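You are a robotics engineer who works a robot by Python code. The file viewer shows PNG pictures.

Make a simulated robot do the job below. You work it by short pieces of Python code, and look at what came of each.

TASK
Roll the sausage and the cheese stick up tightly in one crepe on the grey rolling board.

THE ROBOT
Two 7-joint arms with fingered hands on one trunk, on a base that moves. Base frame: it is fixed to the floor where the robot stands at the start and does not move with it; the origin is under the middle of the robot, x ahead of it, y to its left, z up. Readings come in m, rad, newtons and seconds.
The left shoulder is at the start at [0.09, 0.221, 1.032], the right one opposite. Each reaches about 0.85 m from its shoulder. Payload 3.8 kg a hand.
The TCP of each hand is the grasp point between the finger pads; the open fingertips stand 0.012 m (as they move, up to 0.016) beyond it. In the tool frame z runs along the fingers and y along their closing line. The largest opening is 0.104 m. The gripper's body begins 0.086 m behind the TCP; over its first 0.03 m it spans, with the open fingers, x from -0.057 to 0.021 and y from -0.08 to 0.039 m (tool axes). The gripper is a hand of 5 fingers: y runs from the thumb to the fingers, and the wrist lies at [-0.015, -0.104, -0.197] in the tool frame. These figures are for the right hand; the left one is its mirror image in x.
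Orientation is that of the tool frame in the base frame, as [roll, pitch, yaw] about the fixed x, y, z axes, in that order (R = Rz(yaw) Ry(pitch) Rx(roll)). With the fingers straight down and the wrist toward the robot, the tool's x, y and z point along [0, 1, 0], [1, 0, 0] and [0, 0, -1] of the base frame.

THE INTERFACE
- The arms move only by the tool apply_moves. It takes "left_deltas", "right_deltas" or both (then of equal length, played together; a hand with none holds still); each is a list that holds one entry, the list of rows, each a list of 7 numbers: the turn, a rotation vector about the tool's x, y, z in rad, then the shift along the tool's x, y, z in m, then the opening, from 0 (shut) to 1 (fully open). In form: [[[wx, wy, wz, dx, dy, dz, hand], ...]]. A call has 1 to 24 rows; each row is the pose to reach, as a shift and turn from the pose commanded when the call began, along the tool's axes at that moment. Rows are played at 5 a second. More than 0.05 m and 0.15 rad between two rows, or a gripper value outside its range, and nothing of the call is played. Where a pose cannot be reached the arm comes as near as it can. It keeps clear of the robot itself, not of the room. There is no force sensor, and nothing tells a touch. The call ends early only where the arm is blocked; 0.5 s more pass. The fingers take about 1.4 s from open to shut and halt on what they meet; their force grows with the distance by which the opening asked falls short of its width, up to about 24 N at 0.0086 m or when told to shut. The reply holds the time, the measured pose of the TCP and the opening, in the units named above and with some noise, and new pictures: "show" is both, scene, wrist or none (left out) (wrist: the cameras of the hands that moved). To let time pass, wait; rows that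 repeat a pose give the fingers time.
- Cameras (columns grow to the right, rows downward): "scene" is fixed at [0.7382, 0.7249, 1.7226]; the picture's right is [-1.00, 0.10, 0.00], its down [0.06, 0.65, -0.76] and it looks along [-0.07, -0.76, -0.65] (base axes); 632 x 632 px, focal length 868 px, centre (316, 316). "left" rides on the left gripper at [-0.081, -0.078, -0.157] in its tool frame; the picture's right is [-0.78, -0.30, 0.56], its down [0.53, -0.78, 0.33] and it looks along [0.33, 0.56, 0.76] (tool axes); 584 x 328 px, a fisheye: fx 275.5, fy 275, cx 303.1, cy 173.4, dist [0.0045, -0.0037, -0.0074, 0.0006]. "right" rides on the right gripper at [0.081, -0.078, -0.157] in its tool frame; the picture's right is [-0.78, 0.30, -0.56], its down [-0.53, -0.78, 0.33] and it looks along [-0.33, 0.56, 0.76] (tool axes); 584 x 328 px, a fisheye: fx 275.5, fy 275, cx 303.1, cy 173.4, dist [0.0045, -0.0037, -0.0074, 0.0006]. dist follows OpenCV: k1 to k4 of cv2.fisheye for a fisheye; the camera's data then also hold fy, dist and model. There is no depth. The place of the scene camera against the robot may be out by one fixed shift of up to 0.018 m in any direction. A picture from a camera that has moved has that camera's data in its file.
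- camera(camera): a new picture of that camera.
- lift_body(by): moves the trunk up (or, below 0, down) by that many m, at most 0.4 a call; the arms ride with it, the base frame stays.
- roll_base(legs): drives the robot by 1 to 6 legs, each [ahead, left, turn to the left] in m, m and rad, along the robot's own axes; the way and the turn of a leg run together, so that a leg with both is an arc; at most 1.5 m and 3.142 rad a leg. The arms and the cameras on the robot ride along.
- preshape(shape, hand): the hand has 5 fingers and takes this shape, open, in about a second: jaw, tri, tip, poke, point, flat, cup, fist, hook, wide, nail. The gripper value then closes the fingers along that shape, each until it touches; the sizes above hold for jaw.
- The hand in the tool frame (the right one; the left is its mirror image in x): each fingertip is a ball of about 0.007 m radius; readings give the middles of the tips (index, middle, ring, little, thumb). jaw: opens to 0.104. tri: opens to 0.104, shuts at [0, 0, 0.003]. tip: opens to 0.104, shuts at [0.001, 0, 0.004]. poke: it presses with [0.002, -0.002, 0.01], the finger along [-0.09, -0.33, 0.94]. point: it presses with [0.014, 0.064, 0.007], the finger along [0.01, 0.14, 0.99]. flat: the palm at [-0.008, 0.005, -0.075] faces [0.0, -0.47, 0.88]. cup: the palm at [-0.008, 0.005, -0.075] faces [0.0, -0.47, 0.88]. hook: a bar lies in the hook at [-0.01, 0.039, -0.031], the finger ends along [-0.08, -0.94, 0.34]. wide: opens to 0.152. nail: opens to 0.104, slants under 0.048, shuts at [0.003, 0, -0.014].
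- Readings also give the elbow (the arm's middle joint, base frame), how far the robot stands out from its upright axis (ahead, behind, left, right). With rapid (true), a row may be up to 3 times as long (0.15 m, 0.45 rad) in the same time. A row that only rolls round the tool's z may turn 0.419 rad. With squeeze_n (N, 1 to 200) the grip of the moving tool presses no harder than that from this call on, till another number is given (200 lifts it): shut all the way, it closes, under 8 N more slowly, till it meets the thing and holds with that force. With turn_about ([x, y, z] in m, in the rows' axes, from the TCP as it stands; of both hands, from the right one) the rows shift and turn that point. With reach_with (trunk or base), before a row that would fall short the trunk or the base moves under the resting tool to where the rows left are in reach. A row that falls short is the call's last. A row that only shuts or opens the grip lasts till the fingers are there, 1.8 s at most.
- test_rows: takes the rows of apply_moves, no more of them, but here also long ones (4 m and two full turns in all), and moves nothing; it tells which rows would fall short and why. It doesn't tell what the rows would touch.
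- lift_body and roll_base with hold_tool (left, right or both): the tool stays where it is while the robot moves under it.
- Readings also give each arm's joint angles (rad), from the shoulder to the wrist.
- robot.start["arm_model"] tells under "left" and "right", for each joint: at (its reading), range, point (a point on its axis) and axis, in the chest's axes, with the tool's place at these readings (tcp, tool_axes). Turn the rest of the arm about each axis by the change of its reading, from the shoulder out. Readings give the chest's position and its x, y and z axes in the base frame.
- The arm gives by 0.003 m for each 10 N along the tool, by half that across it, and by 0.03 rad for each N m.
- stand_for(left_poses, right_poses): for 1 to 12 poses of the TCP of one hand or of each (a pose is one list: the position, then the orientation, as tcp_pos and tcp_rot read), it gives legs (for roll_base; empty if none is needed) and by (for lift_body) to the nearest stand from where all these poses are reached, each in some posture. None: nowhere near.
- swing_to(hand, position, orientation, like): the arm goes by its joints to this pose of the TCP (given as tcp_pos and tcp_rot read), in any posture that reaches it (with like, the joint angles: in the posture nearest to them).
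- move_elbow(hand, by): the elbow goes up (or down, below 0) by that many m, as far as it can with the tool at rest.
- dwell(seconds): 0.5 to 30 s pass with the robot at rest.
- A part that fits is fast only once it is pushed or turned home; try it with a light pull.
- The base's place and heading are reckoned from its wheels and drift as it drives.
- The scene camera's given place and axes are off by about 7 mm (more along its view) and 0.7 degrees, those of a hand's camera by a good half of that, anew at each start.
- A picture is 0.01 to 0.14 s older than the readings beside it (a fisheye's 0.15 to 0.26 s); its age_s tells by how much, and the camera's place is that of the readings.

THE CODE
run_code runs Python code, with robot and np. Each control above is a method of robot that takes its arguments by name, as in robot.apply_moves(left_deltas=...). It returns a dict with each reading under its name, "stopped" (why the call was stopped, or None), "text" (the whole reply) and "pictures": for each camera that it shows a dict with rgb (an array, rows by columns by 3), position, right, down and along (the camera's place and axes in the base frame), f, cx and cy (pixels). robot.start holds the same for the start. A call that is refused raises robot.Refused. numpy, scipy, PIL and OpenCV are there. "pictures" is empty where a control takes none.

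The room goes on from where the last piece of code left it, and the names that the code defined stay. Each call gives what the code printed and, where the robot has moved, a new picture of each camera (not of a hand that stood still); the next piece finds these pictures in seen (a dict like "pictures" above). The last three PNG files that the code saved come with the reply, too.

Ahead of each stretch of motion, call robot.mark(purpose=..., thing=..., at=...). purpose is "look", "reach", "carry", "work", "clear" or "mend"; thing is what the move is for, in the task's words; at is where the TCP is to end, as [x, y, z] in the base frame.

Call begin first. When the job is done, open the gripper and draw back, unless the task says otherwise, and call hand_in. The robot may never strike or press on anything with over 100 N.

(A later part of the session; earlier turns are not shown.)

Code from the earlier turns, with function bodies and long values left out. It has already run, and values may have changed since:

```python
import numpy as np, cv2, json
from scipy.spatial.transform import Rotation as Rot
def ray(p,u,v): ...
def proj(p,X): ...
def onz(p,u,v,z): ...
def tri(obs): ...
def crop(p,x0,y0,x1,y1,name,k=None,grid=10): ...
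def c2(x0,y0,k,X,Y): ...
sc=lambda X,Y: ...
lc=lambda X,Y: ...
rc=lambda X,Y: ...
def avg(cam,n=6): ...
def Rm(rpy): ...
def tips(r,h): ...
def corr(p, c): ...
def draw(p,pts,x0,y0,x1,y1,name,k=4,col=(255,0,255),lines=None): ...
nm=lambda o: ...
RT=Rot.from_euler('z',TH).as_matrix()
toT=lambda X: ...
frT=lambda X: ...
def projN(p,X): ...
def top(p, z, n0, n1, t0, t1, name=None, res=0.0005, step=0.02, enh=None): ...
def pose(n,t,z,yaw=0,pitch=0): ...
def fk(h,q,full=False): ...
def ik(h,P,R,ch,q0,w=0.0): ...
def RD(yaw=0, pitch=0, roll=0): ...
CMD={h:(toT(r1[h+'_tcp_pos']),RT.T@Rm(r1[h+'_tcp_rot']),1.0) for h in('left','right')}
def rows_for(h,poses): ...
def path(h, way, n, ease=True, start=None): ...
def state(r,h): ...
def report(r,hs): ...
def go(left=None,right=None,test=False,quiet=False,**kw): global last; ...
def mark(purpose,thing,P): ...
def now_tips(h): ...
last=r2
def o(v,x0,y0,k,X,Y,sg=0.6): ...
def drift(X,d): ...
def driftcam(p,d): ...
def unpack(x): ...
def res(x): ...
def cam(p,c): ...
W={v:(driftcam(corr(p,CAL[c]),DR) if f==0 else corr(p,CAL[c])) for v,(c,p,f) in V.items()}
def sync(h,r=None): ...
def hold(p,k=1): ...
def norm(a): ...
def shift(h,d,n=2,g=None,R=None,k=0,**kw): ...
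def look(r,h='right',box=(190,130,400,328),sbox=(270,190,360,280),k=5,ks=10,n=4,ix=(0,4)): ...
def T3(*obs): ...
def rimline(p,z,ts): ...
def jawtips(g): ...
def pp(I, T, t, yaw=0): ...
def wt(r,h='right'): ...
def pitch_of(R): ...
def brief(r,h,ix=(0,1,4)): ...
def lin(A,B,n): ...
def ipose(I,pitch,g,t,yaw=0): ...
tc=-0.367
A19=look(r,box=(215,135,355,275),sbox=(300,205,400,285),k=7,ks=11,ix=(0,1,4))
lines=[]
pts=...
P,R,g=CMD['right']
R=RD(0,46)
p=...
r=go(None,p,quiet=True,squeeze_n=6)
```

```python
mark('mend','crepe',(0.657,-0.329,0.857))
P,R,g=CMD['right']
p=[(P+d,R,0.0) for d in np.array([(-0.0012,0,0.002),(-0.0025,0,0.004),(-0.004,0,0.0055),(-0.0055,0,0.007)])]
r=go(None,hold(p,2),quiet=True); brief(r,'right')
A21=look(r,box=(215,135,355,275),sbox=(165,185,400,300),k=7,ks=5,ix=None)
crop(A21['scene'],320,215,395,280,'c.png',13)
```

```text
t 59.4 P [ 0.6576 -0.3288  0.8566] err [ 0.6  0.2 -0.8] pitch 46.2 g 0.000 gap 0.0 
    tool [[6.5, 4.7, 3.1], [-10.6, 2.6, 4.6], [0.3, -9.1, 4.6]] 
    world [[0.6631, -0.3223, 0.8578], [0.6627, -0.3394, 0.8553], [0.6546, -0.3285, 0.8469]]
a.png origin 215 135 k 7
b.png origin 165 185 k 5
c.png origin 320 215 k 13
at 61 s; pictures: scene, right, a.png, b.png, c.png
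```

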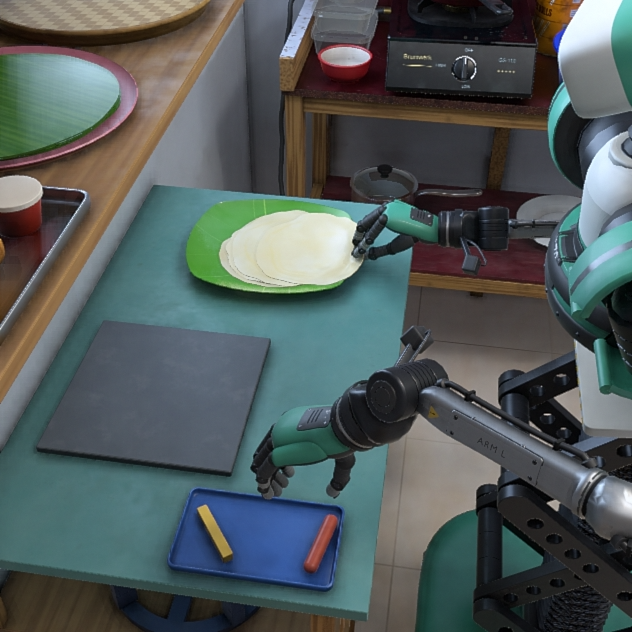

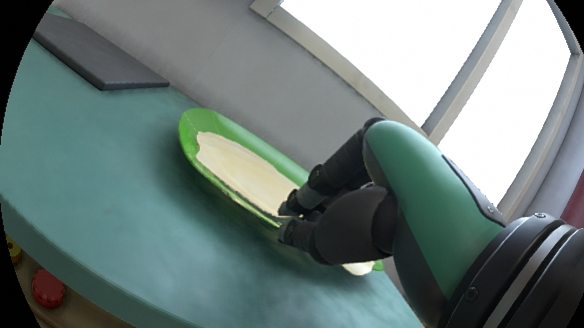

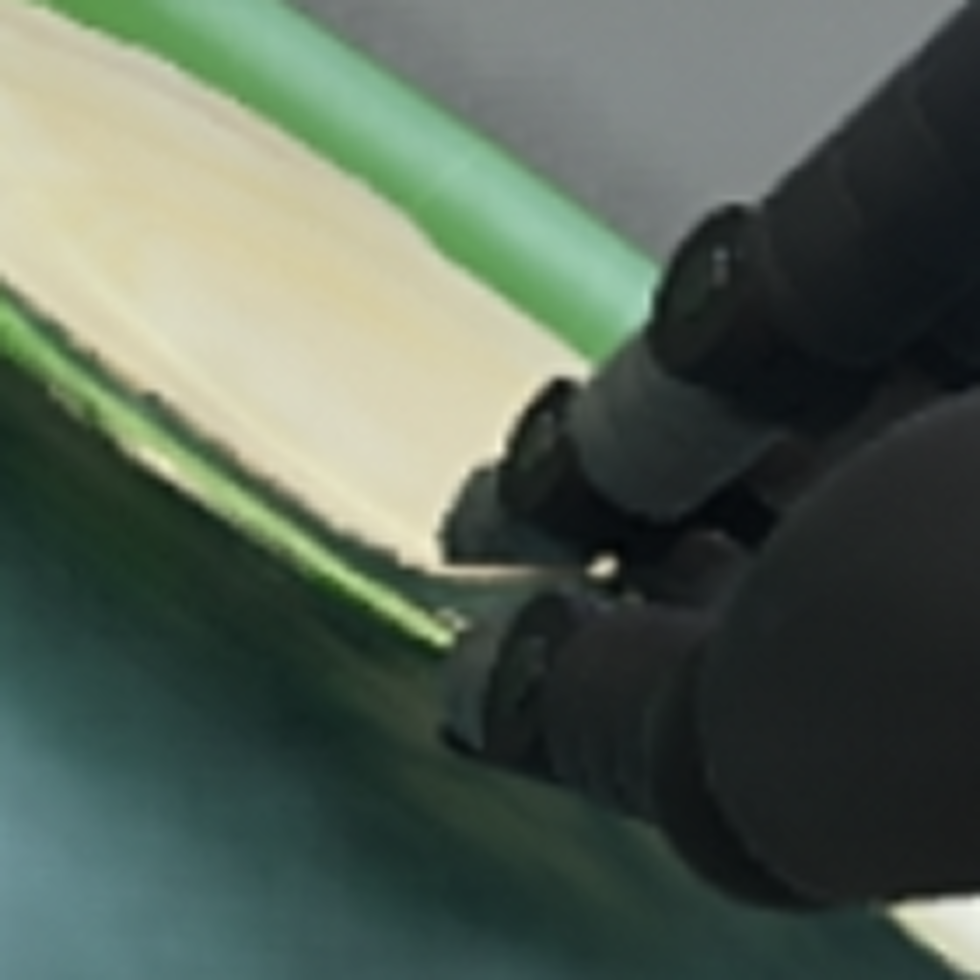

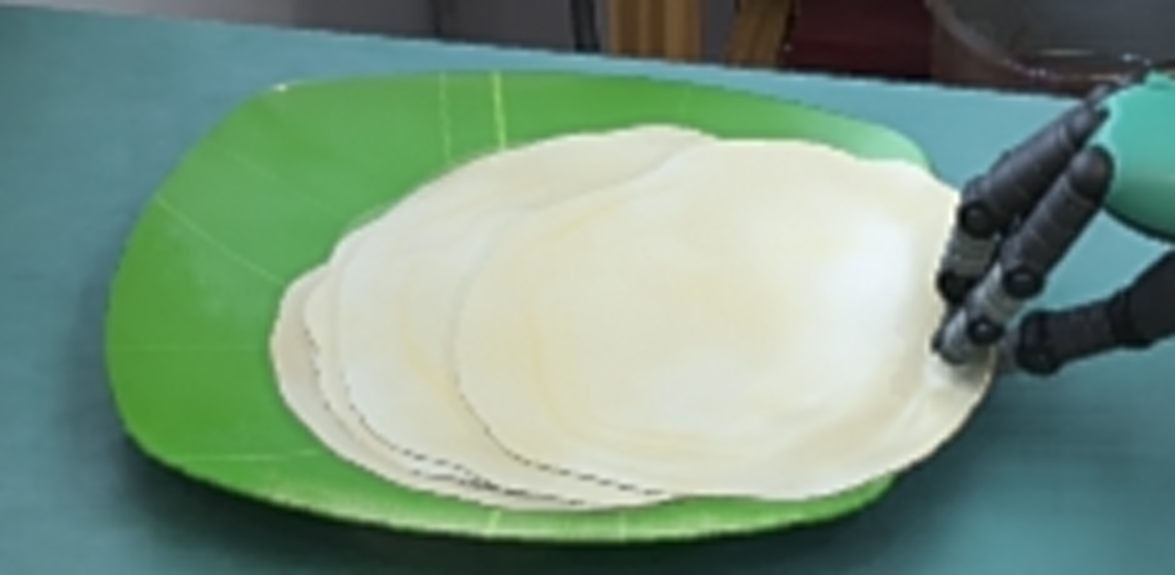

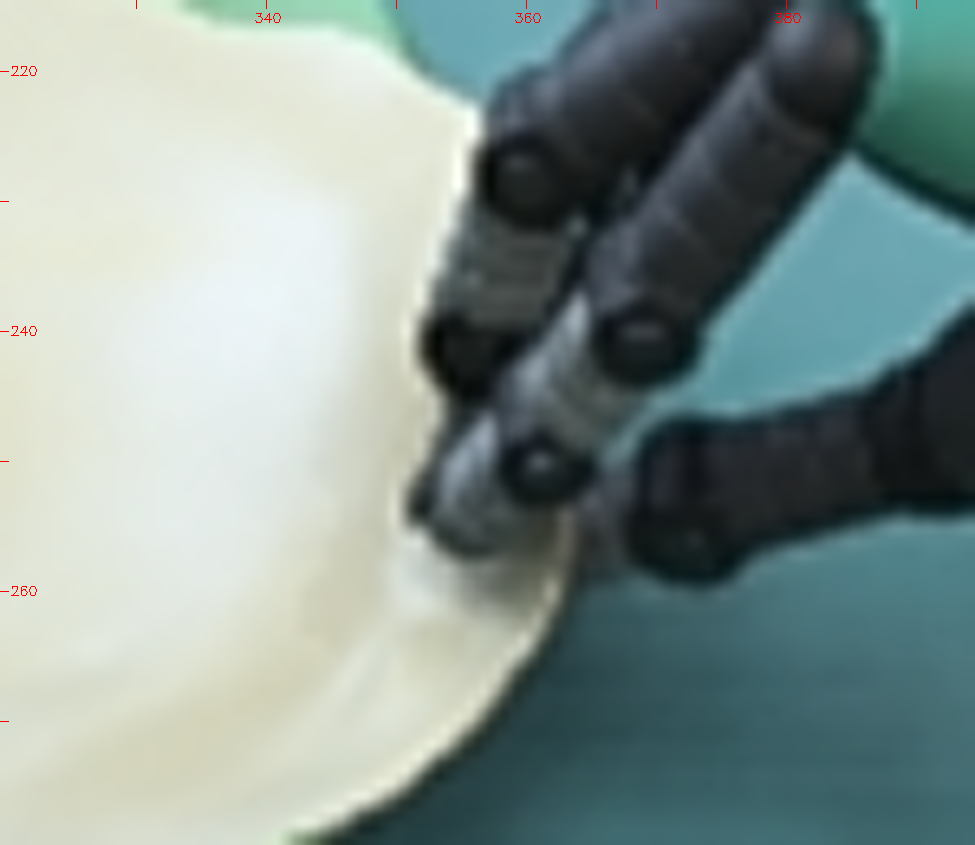

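```python
mark('mend','crepe',(0.656,-0.329,0.856))
P,R,g=CMD['right']
P2=P+[-0.001,0,-0.001]
r=go(None,[(P,R,0.04),(P2,R,0.08),(P2,R,0.12),(P2,R,0.12),(P2,R,0.12)],quiet=True); brief(r,'right')
A22=look(r,box=(215,135,355,275),sbox=(165,185,400,300),k=7,ks=5,ix=(0,1,4))
crop(A22['scene'],320,215,395,280,'c.png',13)
```

```text
t 63.1 P [ 0.6566 -0.3291  0.8555] err [ 0.6 -0.1 -0.9] pitch 46.1 g 0.120 gap 0.0129 
    tool [[6.0, 12.7, 4.3], [-10.1, 12.5, 4.6], [0.3, -13.5, 2.6]] 
    world [[0.6685, -0.3231, 0.8617], [0.6686, -0.3392, 0.8613], [0.6491, -0.3288, 0.844]]
a.png origin 215 135 k 7
b.png origin 165 185 k 5
c.png origin 320 215 k 13
at 63 s; pictures: scene, right, a.png, b.png, c.png
```

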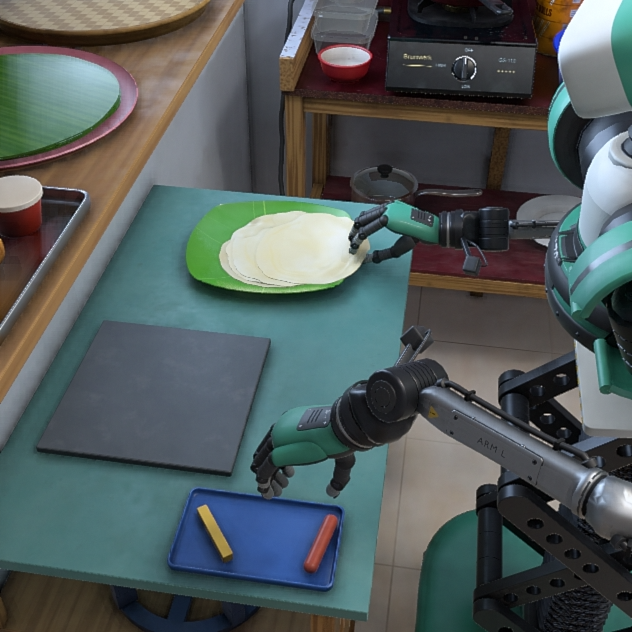

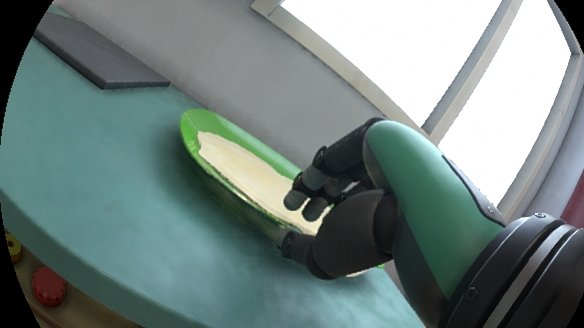

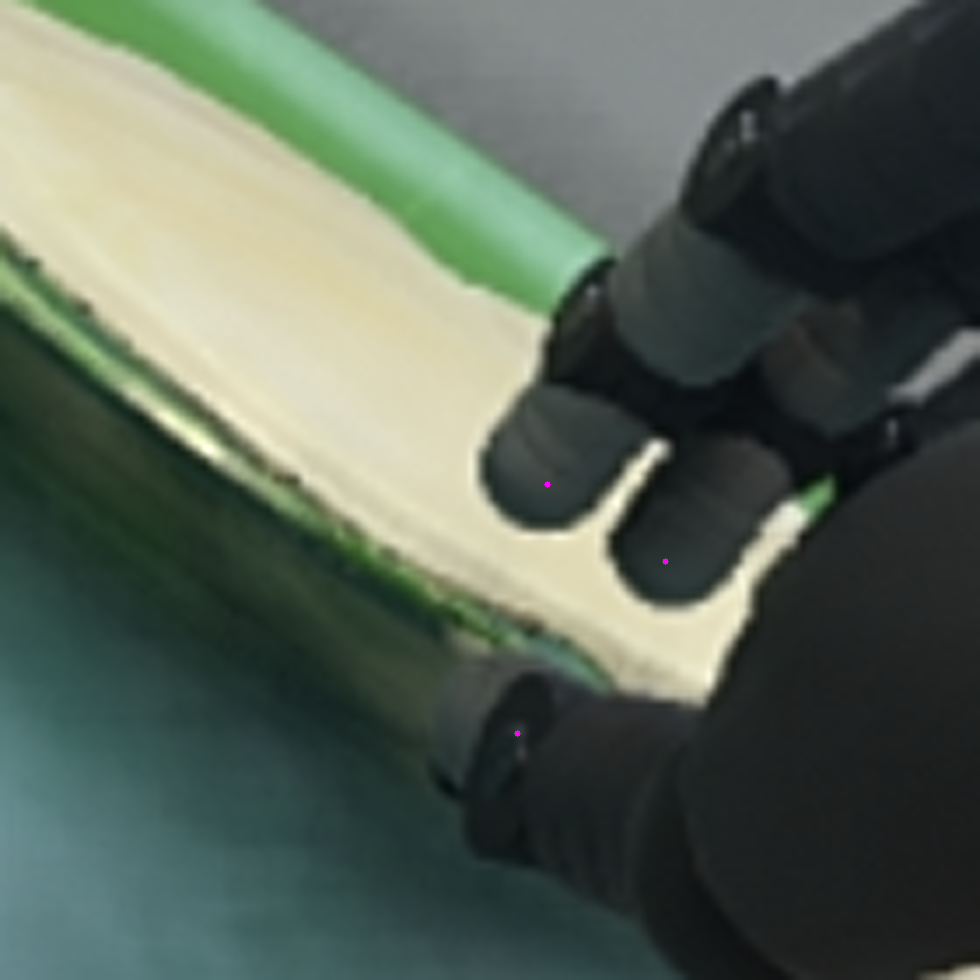

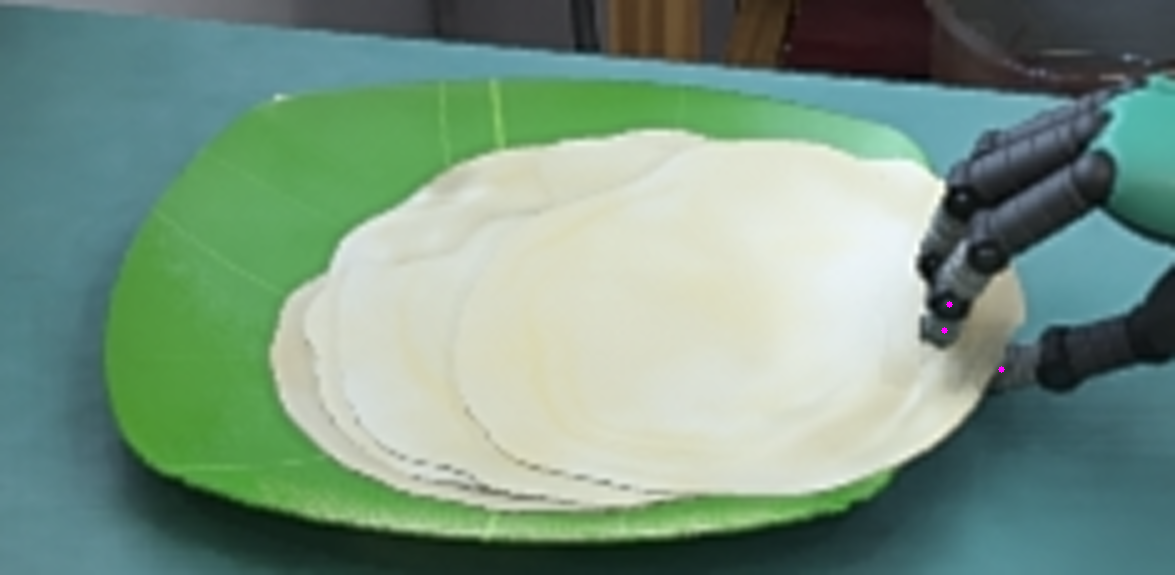

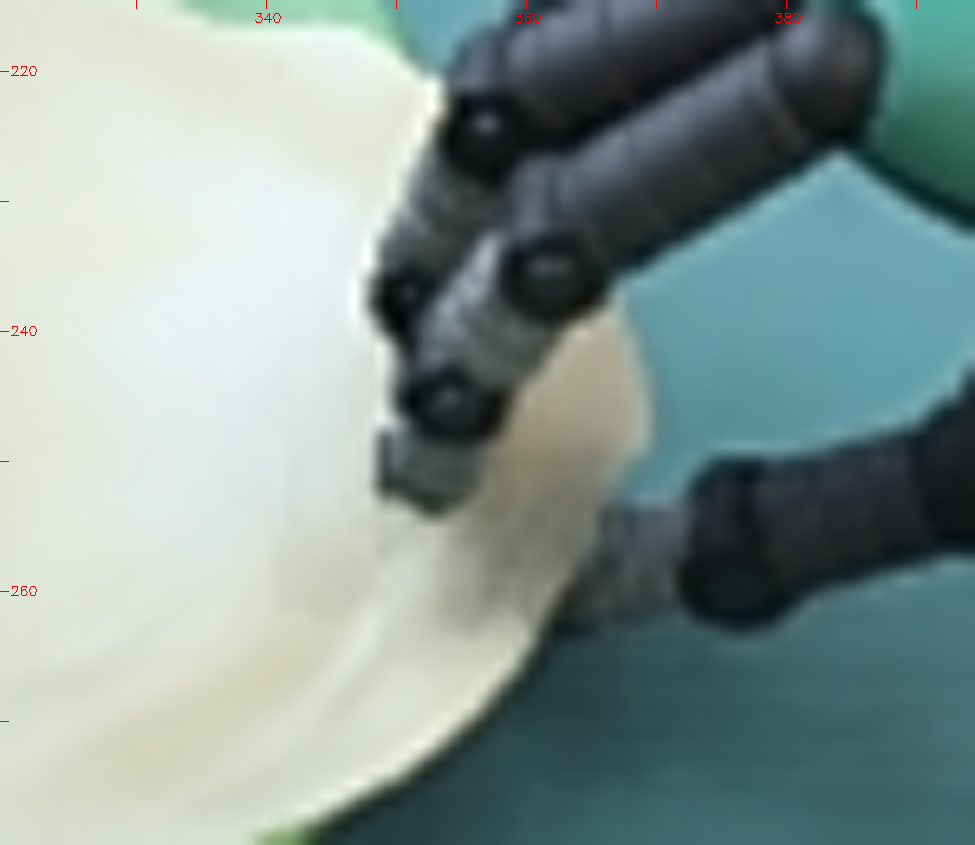

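```python
r22=r
def greenmask(im):
    f=im.astype(float); return ((f[...,1]-f[...,2])/(f[...,1]+5)>0.2)&(f[...,1]>f[...,0]*1.08)&(f[...,1]>60)
# rim model from the unmoved plate, seen from nearly above (R1), taken as level at 0.8435
p=W['R1']; im=p['rgb'].astype(np.float32); ctr=np.array([0.838,-0.345]); rim=[]
for a in np.radians(np.arange(0,360,5)):
    rs=np.arange(0.118,0.19,0.0002); X=np.stack([ctr[0]+rs*np.cos(a),ctr[1]+rs*np.sin(a),np.full_like(rs,0.8435)],-1)
    u,v=projN(p,X@RT.T); c=cv2.remap(im,u[None].astype(np.float32),v[None].astype(np.float32),cv2.INTER_LINEAR)[0]
    g_=(c[:,1]-c[:,2]); d=np.convolve(np.gradient(g_),np.ones(9),'same'); i=np.argmin(d[5:-5])+5; rim.append(X[i])
RIM=np.array(rim)
def plate(x): 
    c=np.array([0.838,-0.345,0.82]); return (RIM-c)@Rot.from_rotvec(x[3:6]).as_matrix().T+c+x[:3]
def showplate(A,x,n1,n2):
    X=plate(x)@RT.T; X=np.r_[X,X[:1]]
    draw(cam(A['scene'],'scene'),[],165,185,400,300,n1,5,lines=[X]); draw(cam(A['right'],'right'),[],130,80,400,290,n2,4,lines=[X])
showplate(A19,np.array([-0.0205,0,0,0,0,0]),'x.png','a.png')
showplate(A22,np.array([-0.026,0.003,0,0,0,0]),'b.png','c.png')
```

```text
x.png origin 165 185 k 5
a.png origin 130 80 k 4
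b.png origin 165 185 k 5
c.png origin 130 80 k 4
at 63 s; pictures: a.png, b.png, c.png
```

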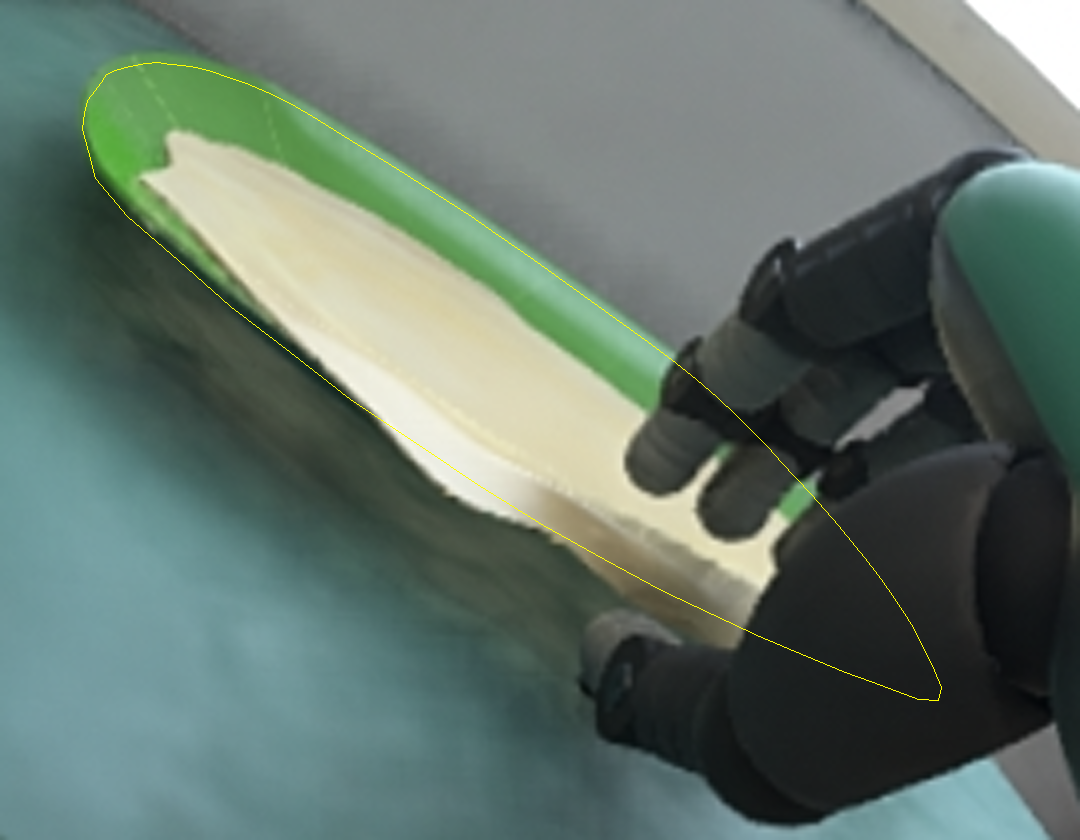

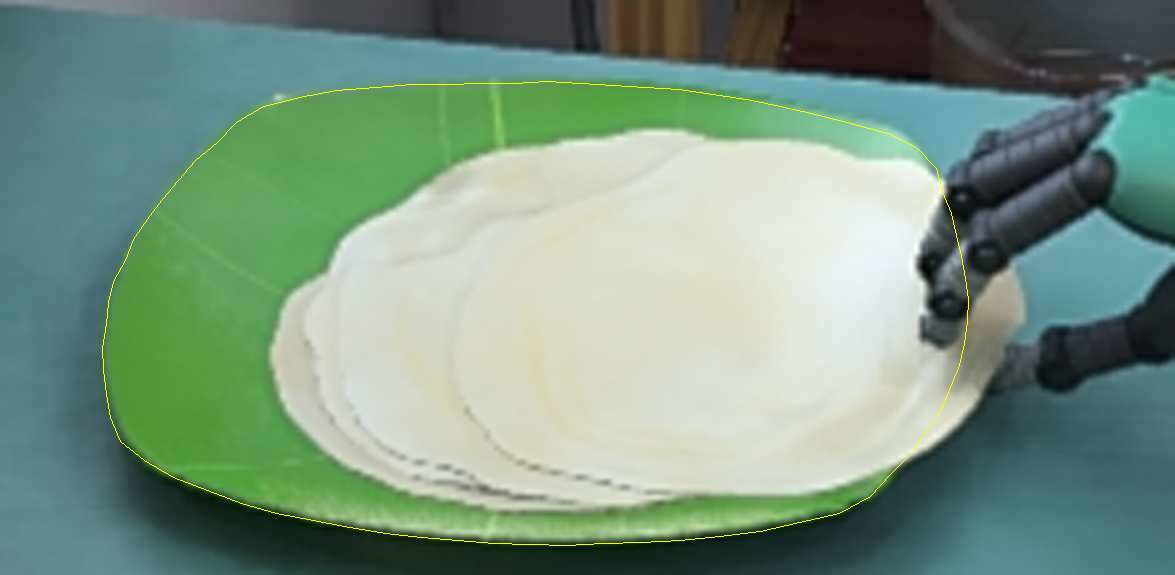

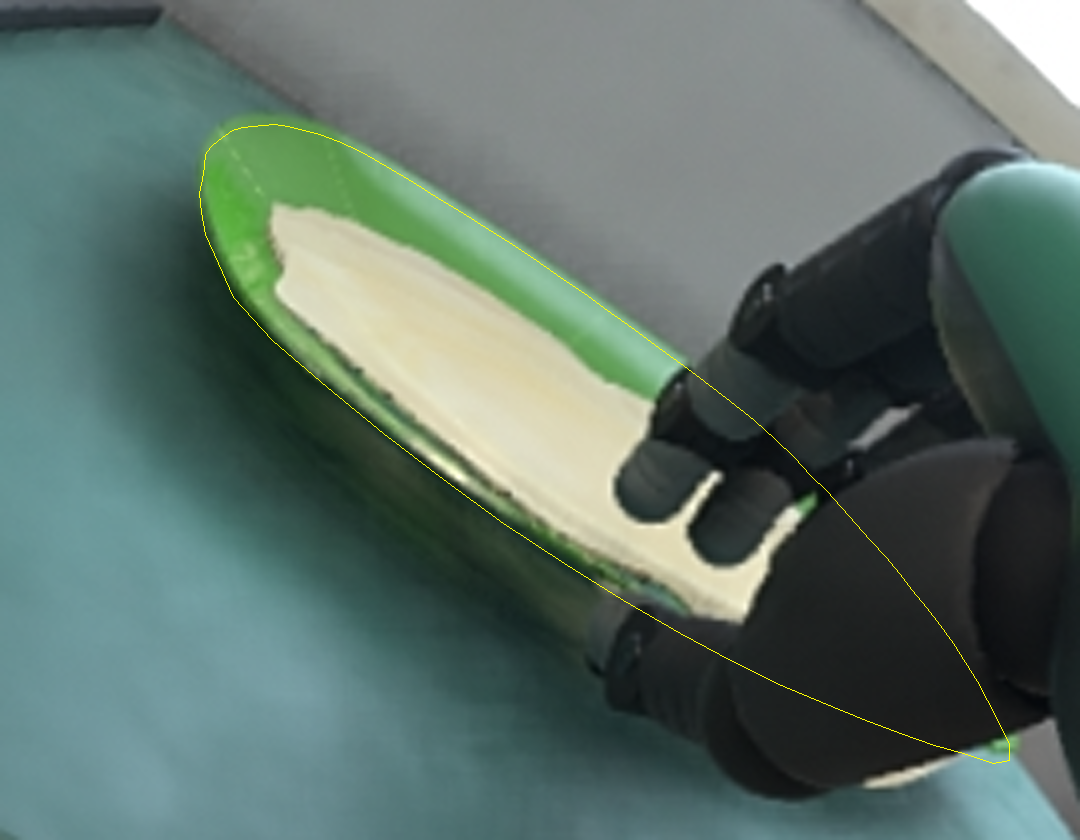

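```python
W['S']=cam(A22['scene'],'scene'); W['Rn']=cam(A22['right'],'right')
pts=[];lines=[]
for X,Y in[(480,715),(535,650),(570,590),(600,530),(622,475),(650,435),(645,370),(620,300)]:
    ln=[onz(W['S'],*c2(320,215,13,X,Y),z) for z in(0.840,0.845,0.850,0.855,0.860)]; pts+=ln; lines.append(ln); print((X,Y),[np.round(toT(q)[:2],4) for q in ln])
draw(W['Rn'],pts,235,185,395,285,'a.png',8,lines=lines)
```

```text
(480, 715) [array([ 0.6595, -0.3002]), array([ 0.6589, -0.2936]), array([ 0.6583, -0.287 ]), array([ 0.6577, -0.2803]), array([ 0.6571, -0.2737])]
(535, 650) [array([ 0.6542, -0.3154]), array([ 0.6536, -0.3087]), array([ 0.653, -0.302]), array([ 0.6524, -0.2952]), array([ 0.6518, -0.2885])]
(570, 590) [array([ 0.6512, -0.3292]), array([ 0.6506, -0.3224]), array([ 0.6501, -0.3156]), array([ 0.6495, -0.3089]), array([ 0.6489, -0.3021])]
(600, 530) [array([ 0.6488, -0.3431]), array([ 0.6483, -0.3363]), array([ 0.6477, -0.3294]), array([ 0.6472, -0.3225]), array([ 0.6466, -0.3157])]
(622, 475) [array([ 0.6474, -0.356 ]), array([ 0.6468, -0.349 ]), array([ 0.6463, -0.3421]), array([ 0.6457, -0.3351]), array([ 0.6452, -0.3282])]
(650, 435) [array([ 0.6447, -0.3657]), array([ 0.6442, -0.3587]), array([ 0.6436, -0.3517]), array([ 0.6431, -0.3447]), array([ 0.6425, -0.3377])]
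(645, 370) [array([ 0.647 , -0.3805]), array([ 0.6465, -0.3734]), array([ 0.6459, -0.3663]), array([ 0.6454, -0.3592]), array([ 0.6448, -0.3521])]
(620, 300) [array([ 0.6522, -0.3962]), array([ 0.6516, -0.389 ]), array([ 0.651 , -0.3819]), array([ 0.6504, -0.3747]), array([ 0.6499, -0.3675])]
a.png origin 235 185 k 8
at 63 s; pictures: a.png
```

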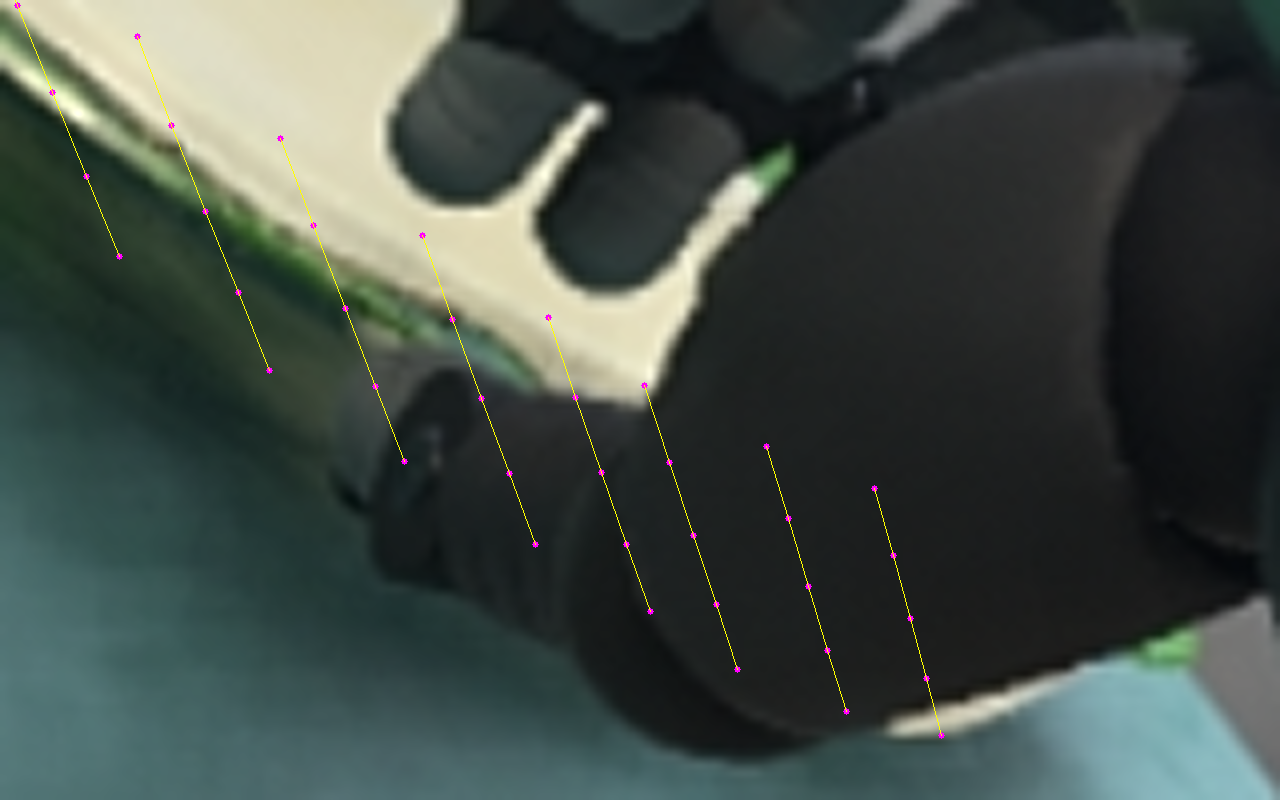

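```python
mark('mend','crepe',(0.652,-0.329,0.855))
P,R,g=CMD['right']
p=[(np.array([n,-0.329,z]),R,g_) for n,z,g_ in[(0.6548,0.8562,0.08),(0.6534,0.8560,0.04),(0.6520,0.8558,0.0),(0.6520,0.8558,0.0),(0.6520,0.8558,0.0)]]
r=go(None,p,quiet=True,squeeze_n=6); brief(r,'right')
A23=look(r,box=(215,135,355,275),sbox=(165,185,400,300),k=7,ks=5,ix=None)
crop(A23['scene'],320,215,395,280,'c.png',13)
```

```text
t 64.6 P [ 0.6524 -0.3292  0.8545] err [ 0.4 -0.2 -1.3] pitch 46.2 g 0.000 gap 0.0 
    tool [[6.6, 4.4, 6.0], [-11.0, 2.9, 3.7], [-0.5, -9.4, 4.0]] 
    world [[0.6598, -0.3226, 0.8535], [0.6571, -0.3402, 0.854], [0.6488, -0.3297, 0.8449]]
a.png origin 215 135 k 7
b.png origin 165 185 k 5
c.png origin 320 215 k 13
at 65 s; pictures: scene, right, a.png, b.png, c.png
```

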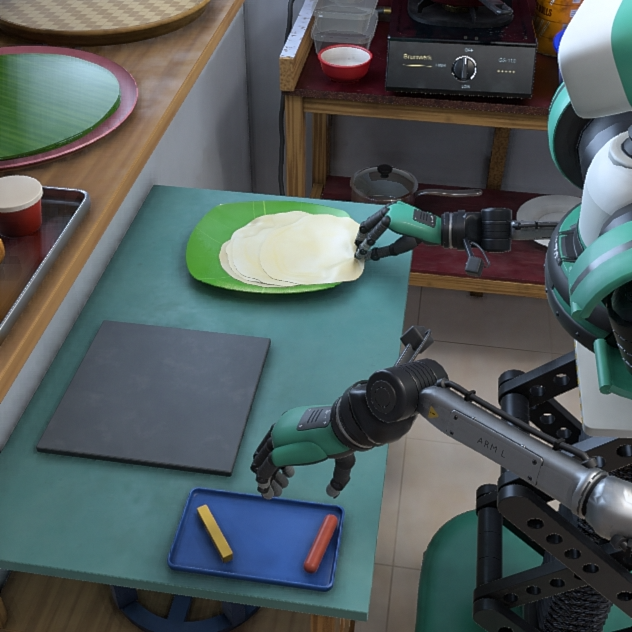

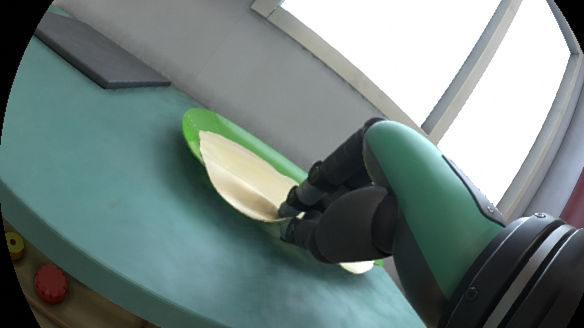

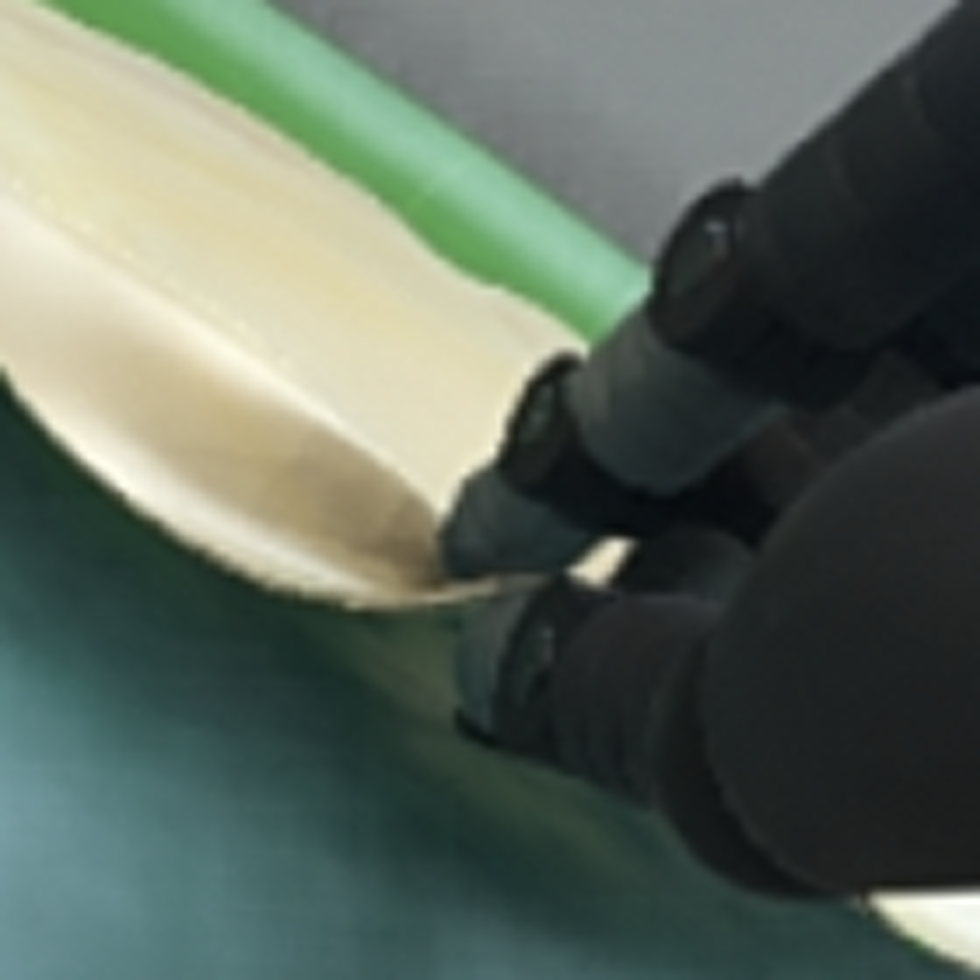

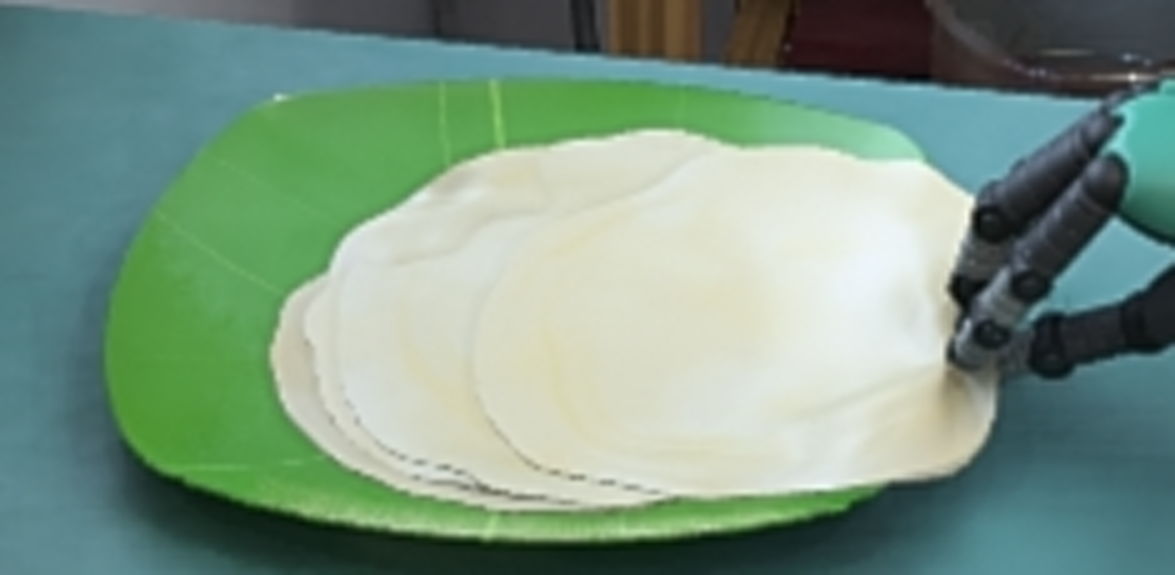

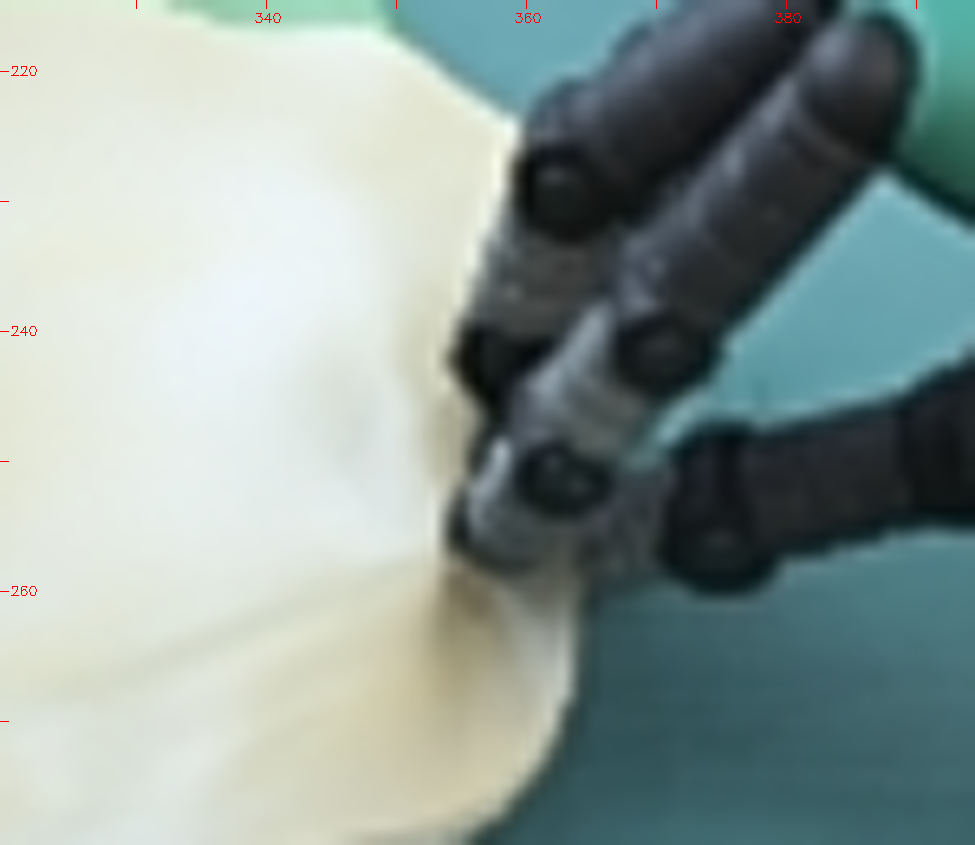

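```python
mark('carry','crepe',(0.672,-0.329,0.905))
P,R,g=CMD['right']
p=path('right',[((0.653,-0.329,0.868),R,0.0),((0.672,-0.329,0.905),R,0.0)],6)
r=go(None,p,quiet=True); brief(r,'right')
A24=look(r,box=(130,100,420,328),sbox=(165,165,400,310),k=4,ks=5,ix=None,n=2)
```

```text
t 66.6 P [ 0.6731 -0.3296  0.9036] err [ 1.1 -0.6 -1.4] pitch 46.1 g 0.000 gap 0.0 
    tool [[6.6, 4.4, 6.0], [-12.5, 2.6, 4.6], [0.2, -7.2, 4.4]] 
    world [[0.6804, -0.3229, 0.9026], [0.6782, -0.3421, 0.9023], [0.6712, -0.3294, 0.8954]]
a.png origin 130 100 k 4
b.png origin 165 165 k 5
at 67 s; pictures: scene, right, a.png, b.png
```

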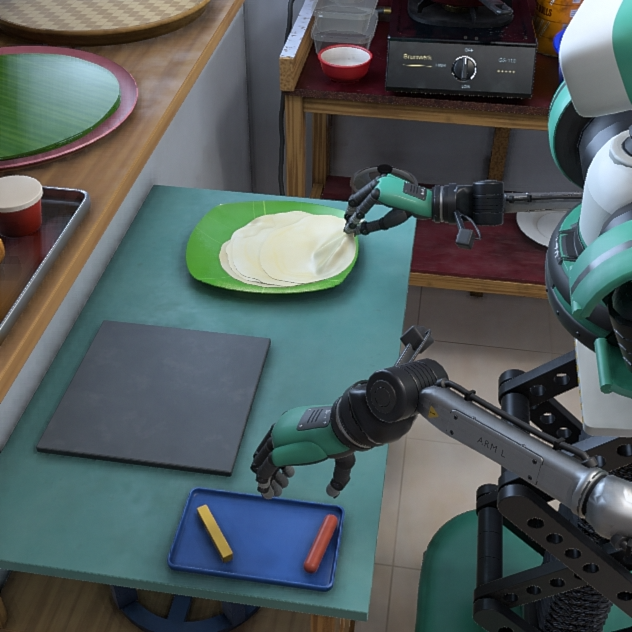

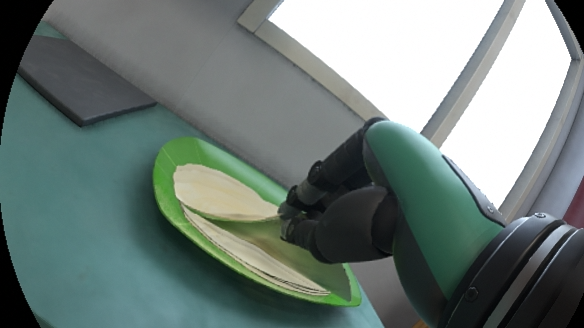

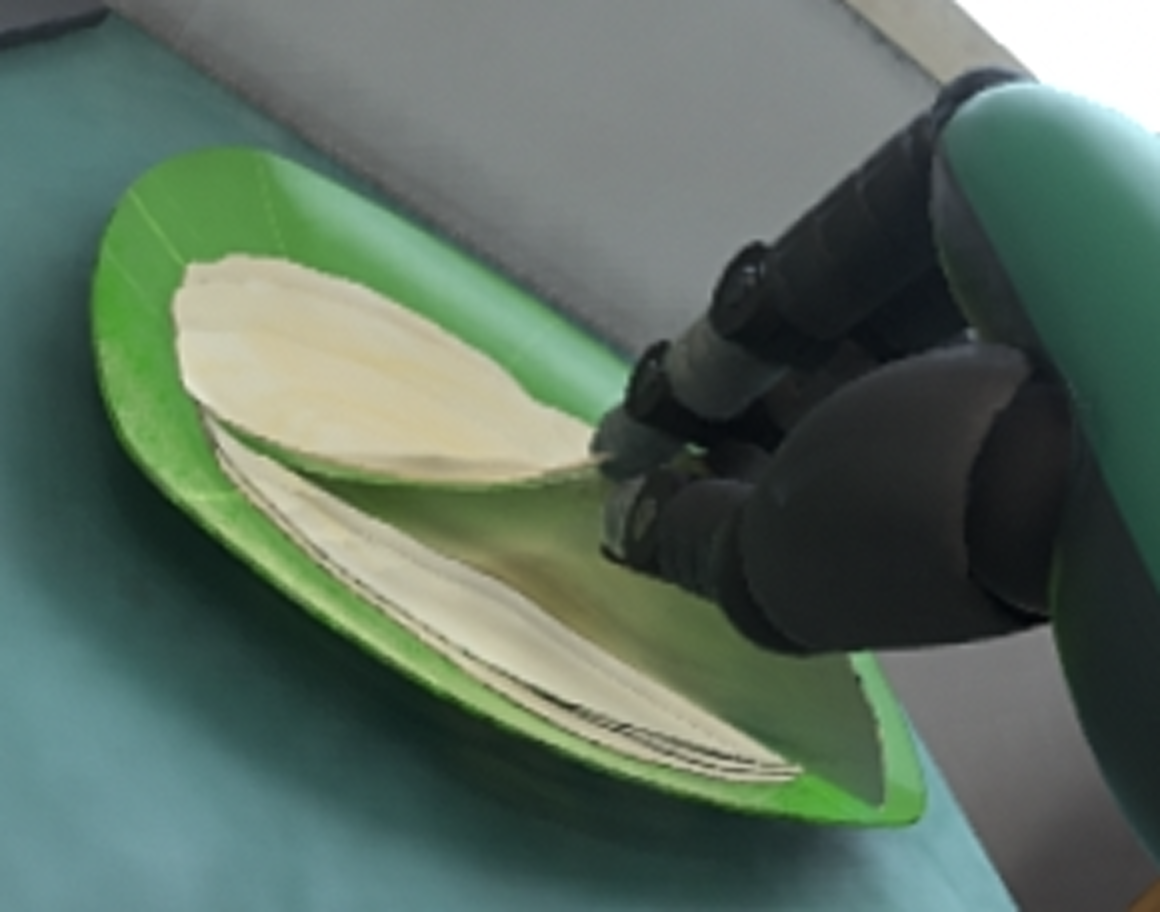

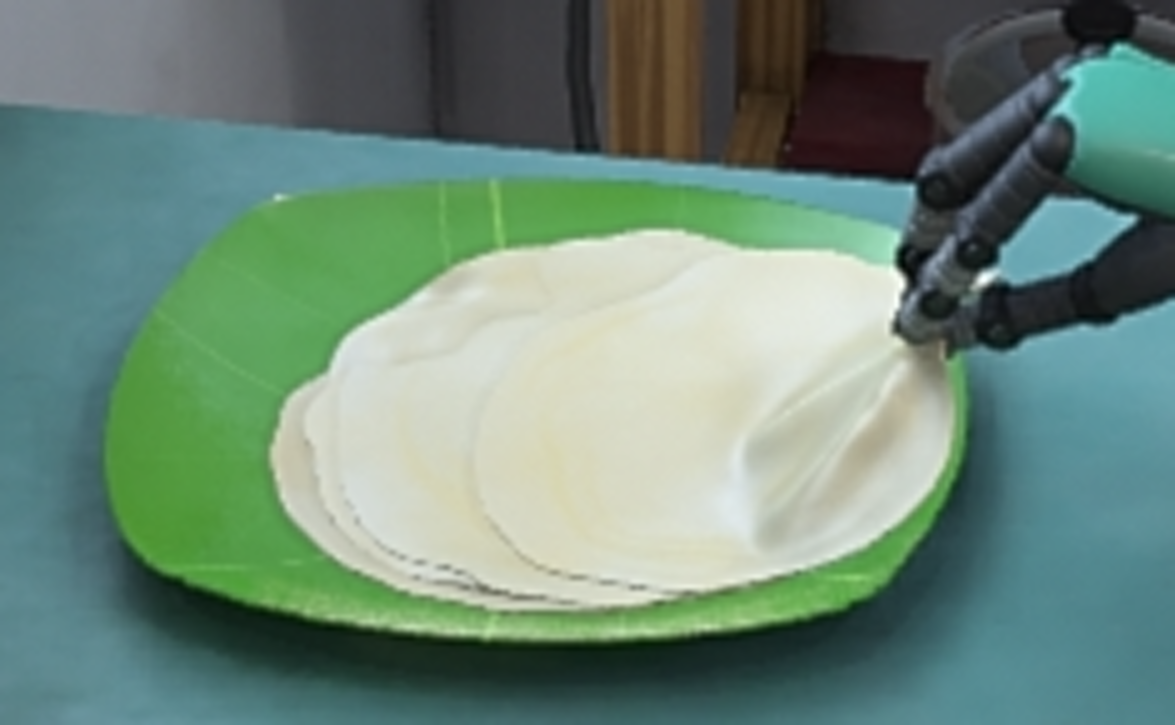

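```python
mark('carry','crepe',(0.965,0.005,1.055))
P,R,g=CMD['right']
p1=path('right',[((0.712,-0.328,0.975),R,0.0),((0.755,-0.32,1.04),R,0.0),((0.79,-0.285,1.072),R,0.0),((0.86,-0.16,1.072),R,0.0),((0.935,-0.035,1.062),R,0.0),((0.965,0.005,1.055),R,0.0)],24)
t=go(None,p1,test=True)
if t.get('every row is in reach') is not None or 'every row is in reach' in t['text']:
    r=go(None,p1); 
    A25={c:avg(c,2) for c in('scene','right','left')}
    crop(A25['scene'],20,120,380,480,'a.png',3)
```

```text
right hand would fall short: row 4, 5, 6, 7, 8 (row 4: joint 4 at its end (1 is at the shoulder); short by 0.019 m and 0.0 rad; another posture of the arm reaches the last pose; with reach_with the robot looks for a place from which the rows are in reach)
right fingertips at the last pose, as now bent (base frame): [[0.946, -0.227, 1.054], [0.94, -0.245, 1.054], [0.931, -0.26, 1.055], [0.92, -0.272, 1.064], [0.936, -0.232, 1.047]]
at 67 s; pictures: scene
```

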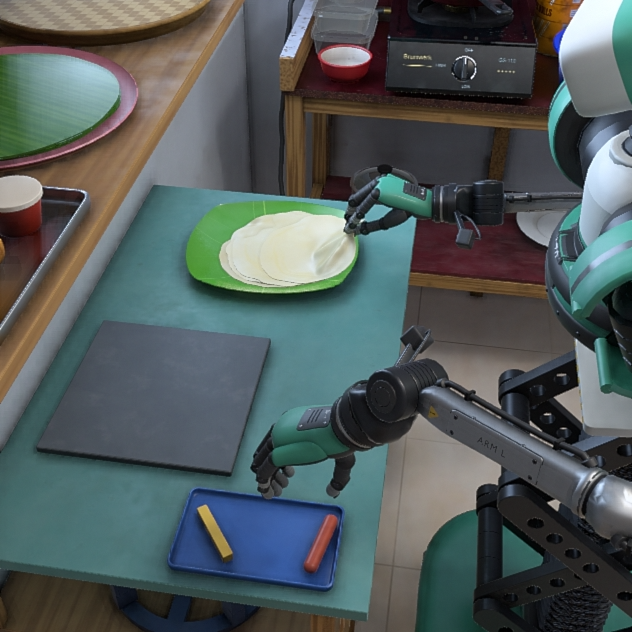

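```python
p1=path('right',[((0.695,-0.329,0.94),RD(0,27),0.0),((0.722,-0.328,0.985),RD(0,14),0.0),((0.762,-0.32,1.042),RD(0,12),0.0),((0.80,-0.285,1.070),RD(0,16),0.0),((0.865,-0.16,1.070),RD(0,26),0.0),((0.935,-0.035,1.062),RD(0,33),0.0),((0.965,0.005,1.055),RD(0,35),0.0)],24)
def maxstep(h,p):
    W_=[CMD[h]]+p; return max(np.linalg.norm(b[0]-a[0]) for a,b in zip(W_[:-1],W_[1:])),max(Rot.from_matrix(a[1].T@b[1]).magnitude() for a,b in zip(W_[:-1],W_[1:]))
print(maxstep('right',p1))
t=go(None,p1,test=True)
if 'every row is in reach' in t['text']:
    r=go(None,p1); 
    A25={c:avg(c,2) for c in('scene','right','left')}
    crop(A25['scene'],20,120,380,480,'a.png',3)
```

```text
(np.float64(0.037524532804143744), 0.09734854967244423)
right hand would fall short: row 3, 4, 5, 6, 7, 8, 9, 10 (row 3: joint 4 at its end (1 is at the shoulder); short by 0.005 m and 0.035 rad; another posture of the arm reaches the last pose; with reach_with the robot looks for a place from which the rows are in reach)
right fingertips at the last pose, as now bent (base frame): [[0.946, -0.227, 1.053], [0.94, -0.245, 1.053], [0.931, -0.26, 1.055], [0.922, -0.273, 1.066], [0.935, -0.232, 1.047]]
at 67 s; pictures: scene
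```

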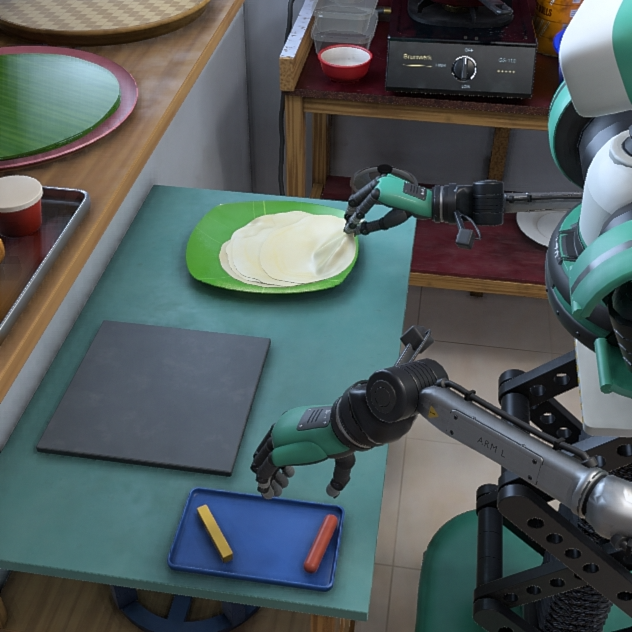

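```python
print(last['right_joint angles'],toT(last['right_elbow']))
def chest(r=None):
    r=r or last; return (toT(r['chest position']),RT.T@np.array(r['chest axes']).T)
ch=chest(); q=np.array(last['right_joint angles'])
P_,R_k,pts,_=fk('right',q,True); pts=pts@ch[1].T+ch[0]; print(pts, np.linalg.norm(pts[5]-pts[1]))
q2=q.copy(); q2[3]=2.513; pts2=fk('right',q2,True)[2]; print('min dist',np.linalg.norm(pts2[5]-pts2[1]))
def wristpos(h,P,R): return P+R@np.array([-0.015 if h=='right' else 0.015,-0.104,-0.197])
for way in ([((0.695,-0.329,0.94),RD(12,36),0.0),((0.725,-0.328,0.985),RD(20,24),0.0),((0.765,-0.32,1.042),RD(22,18),0.0),((0.80,-0.285,1.070),RD(20,18),0.0),((0.865,-0.16,1.070),RD(12,26),0.0),((0.935,-0.035,1.062),RD(3,33),0.0),((0.965,0.005,1.055),RD(0,35),0.0)],
 [((0.71,-0.329,0.94),RD(0,38),0.0),((0.75,-0.328,0.985),RD(0,28),0.0),((0.79,-0.32,1.042),RD(0,22),0.0),((0.825,-0.285,1.070),RD(0,22),0.0),((0.88,-0.16,1.070),RD(0,28),0.0),((0.94,-0.035,1.062),RD(0,33),0.0),((0.965,0.005,1.055),RD(0,35),0.0)]):
    p1=path('right',way,24); print([round(float(np.linalg.norm(wristpos('right',P,R)-pts[1])),3) for P,R,g in p1[:12]]); go(None,p1,test=True)
```

```text
[-0.709, 0.527, 0.201, 2.464, -0.536, -0.328, 1.047] [ 0.1383 -0.4225  0.9749]
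[[ 0.3038 -0.2021  1.1673]
 [ 0.3034 -0.2711  1.1673]
 [ 0.2474 -0.3149  1.1161]
 [ 0.1383 -0.4222  0.9774]
 [ 0.2441 -0.4063  0.9561]
 [ 0.458  -0.3442  0.966 ]
 [ 0.5126 -0.3443  0.9594]] 0.2640711342670641
min dist 0.25030526756084853
[0.261, 0.259, 0.258, 0.259, 0.263, 0.268, 0.28, 0.298, 0.317, 0.344, 0.359, 0.367]
every row is in reach
right fingertips at the last pose, as now bent (base frame): [[0.946, -0.227, 1.053], [0.94, -0.245, 1.053], [0.931, -0.26, 1.055], [0.922, -0.273, 1.066], [0.935, -0.232, 1.047]]
[0.26, 0.257, 0.255, 0.256, 0.261, 0.272, 0.287, 0.305, 0.326, 0.344, 0.359, 0.368]
every row is in reach
right fingertips at the last pose, as now bent (base frame): [[0.946, -0.227, 1.053], [0.94, -0.245, 1.053], [0.931, -0.26, 1.055], [0.922, -0.273, 1.066], [0.935, -0.232, 1.047]]
at 67 s; pictures: scene
```

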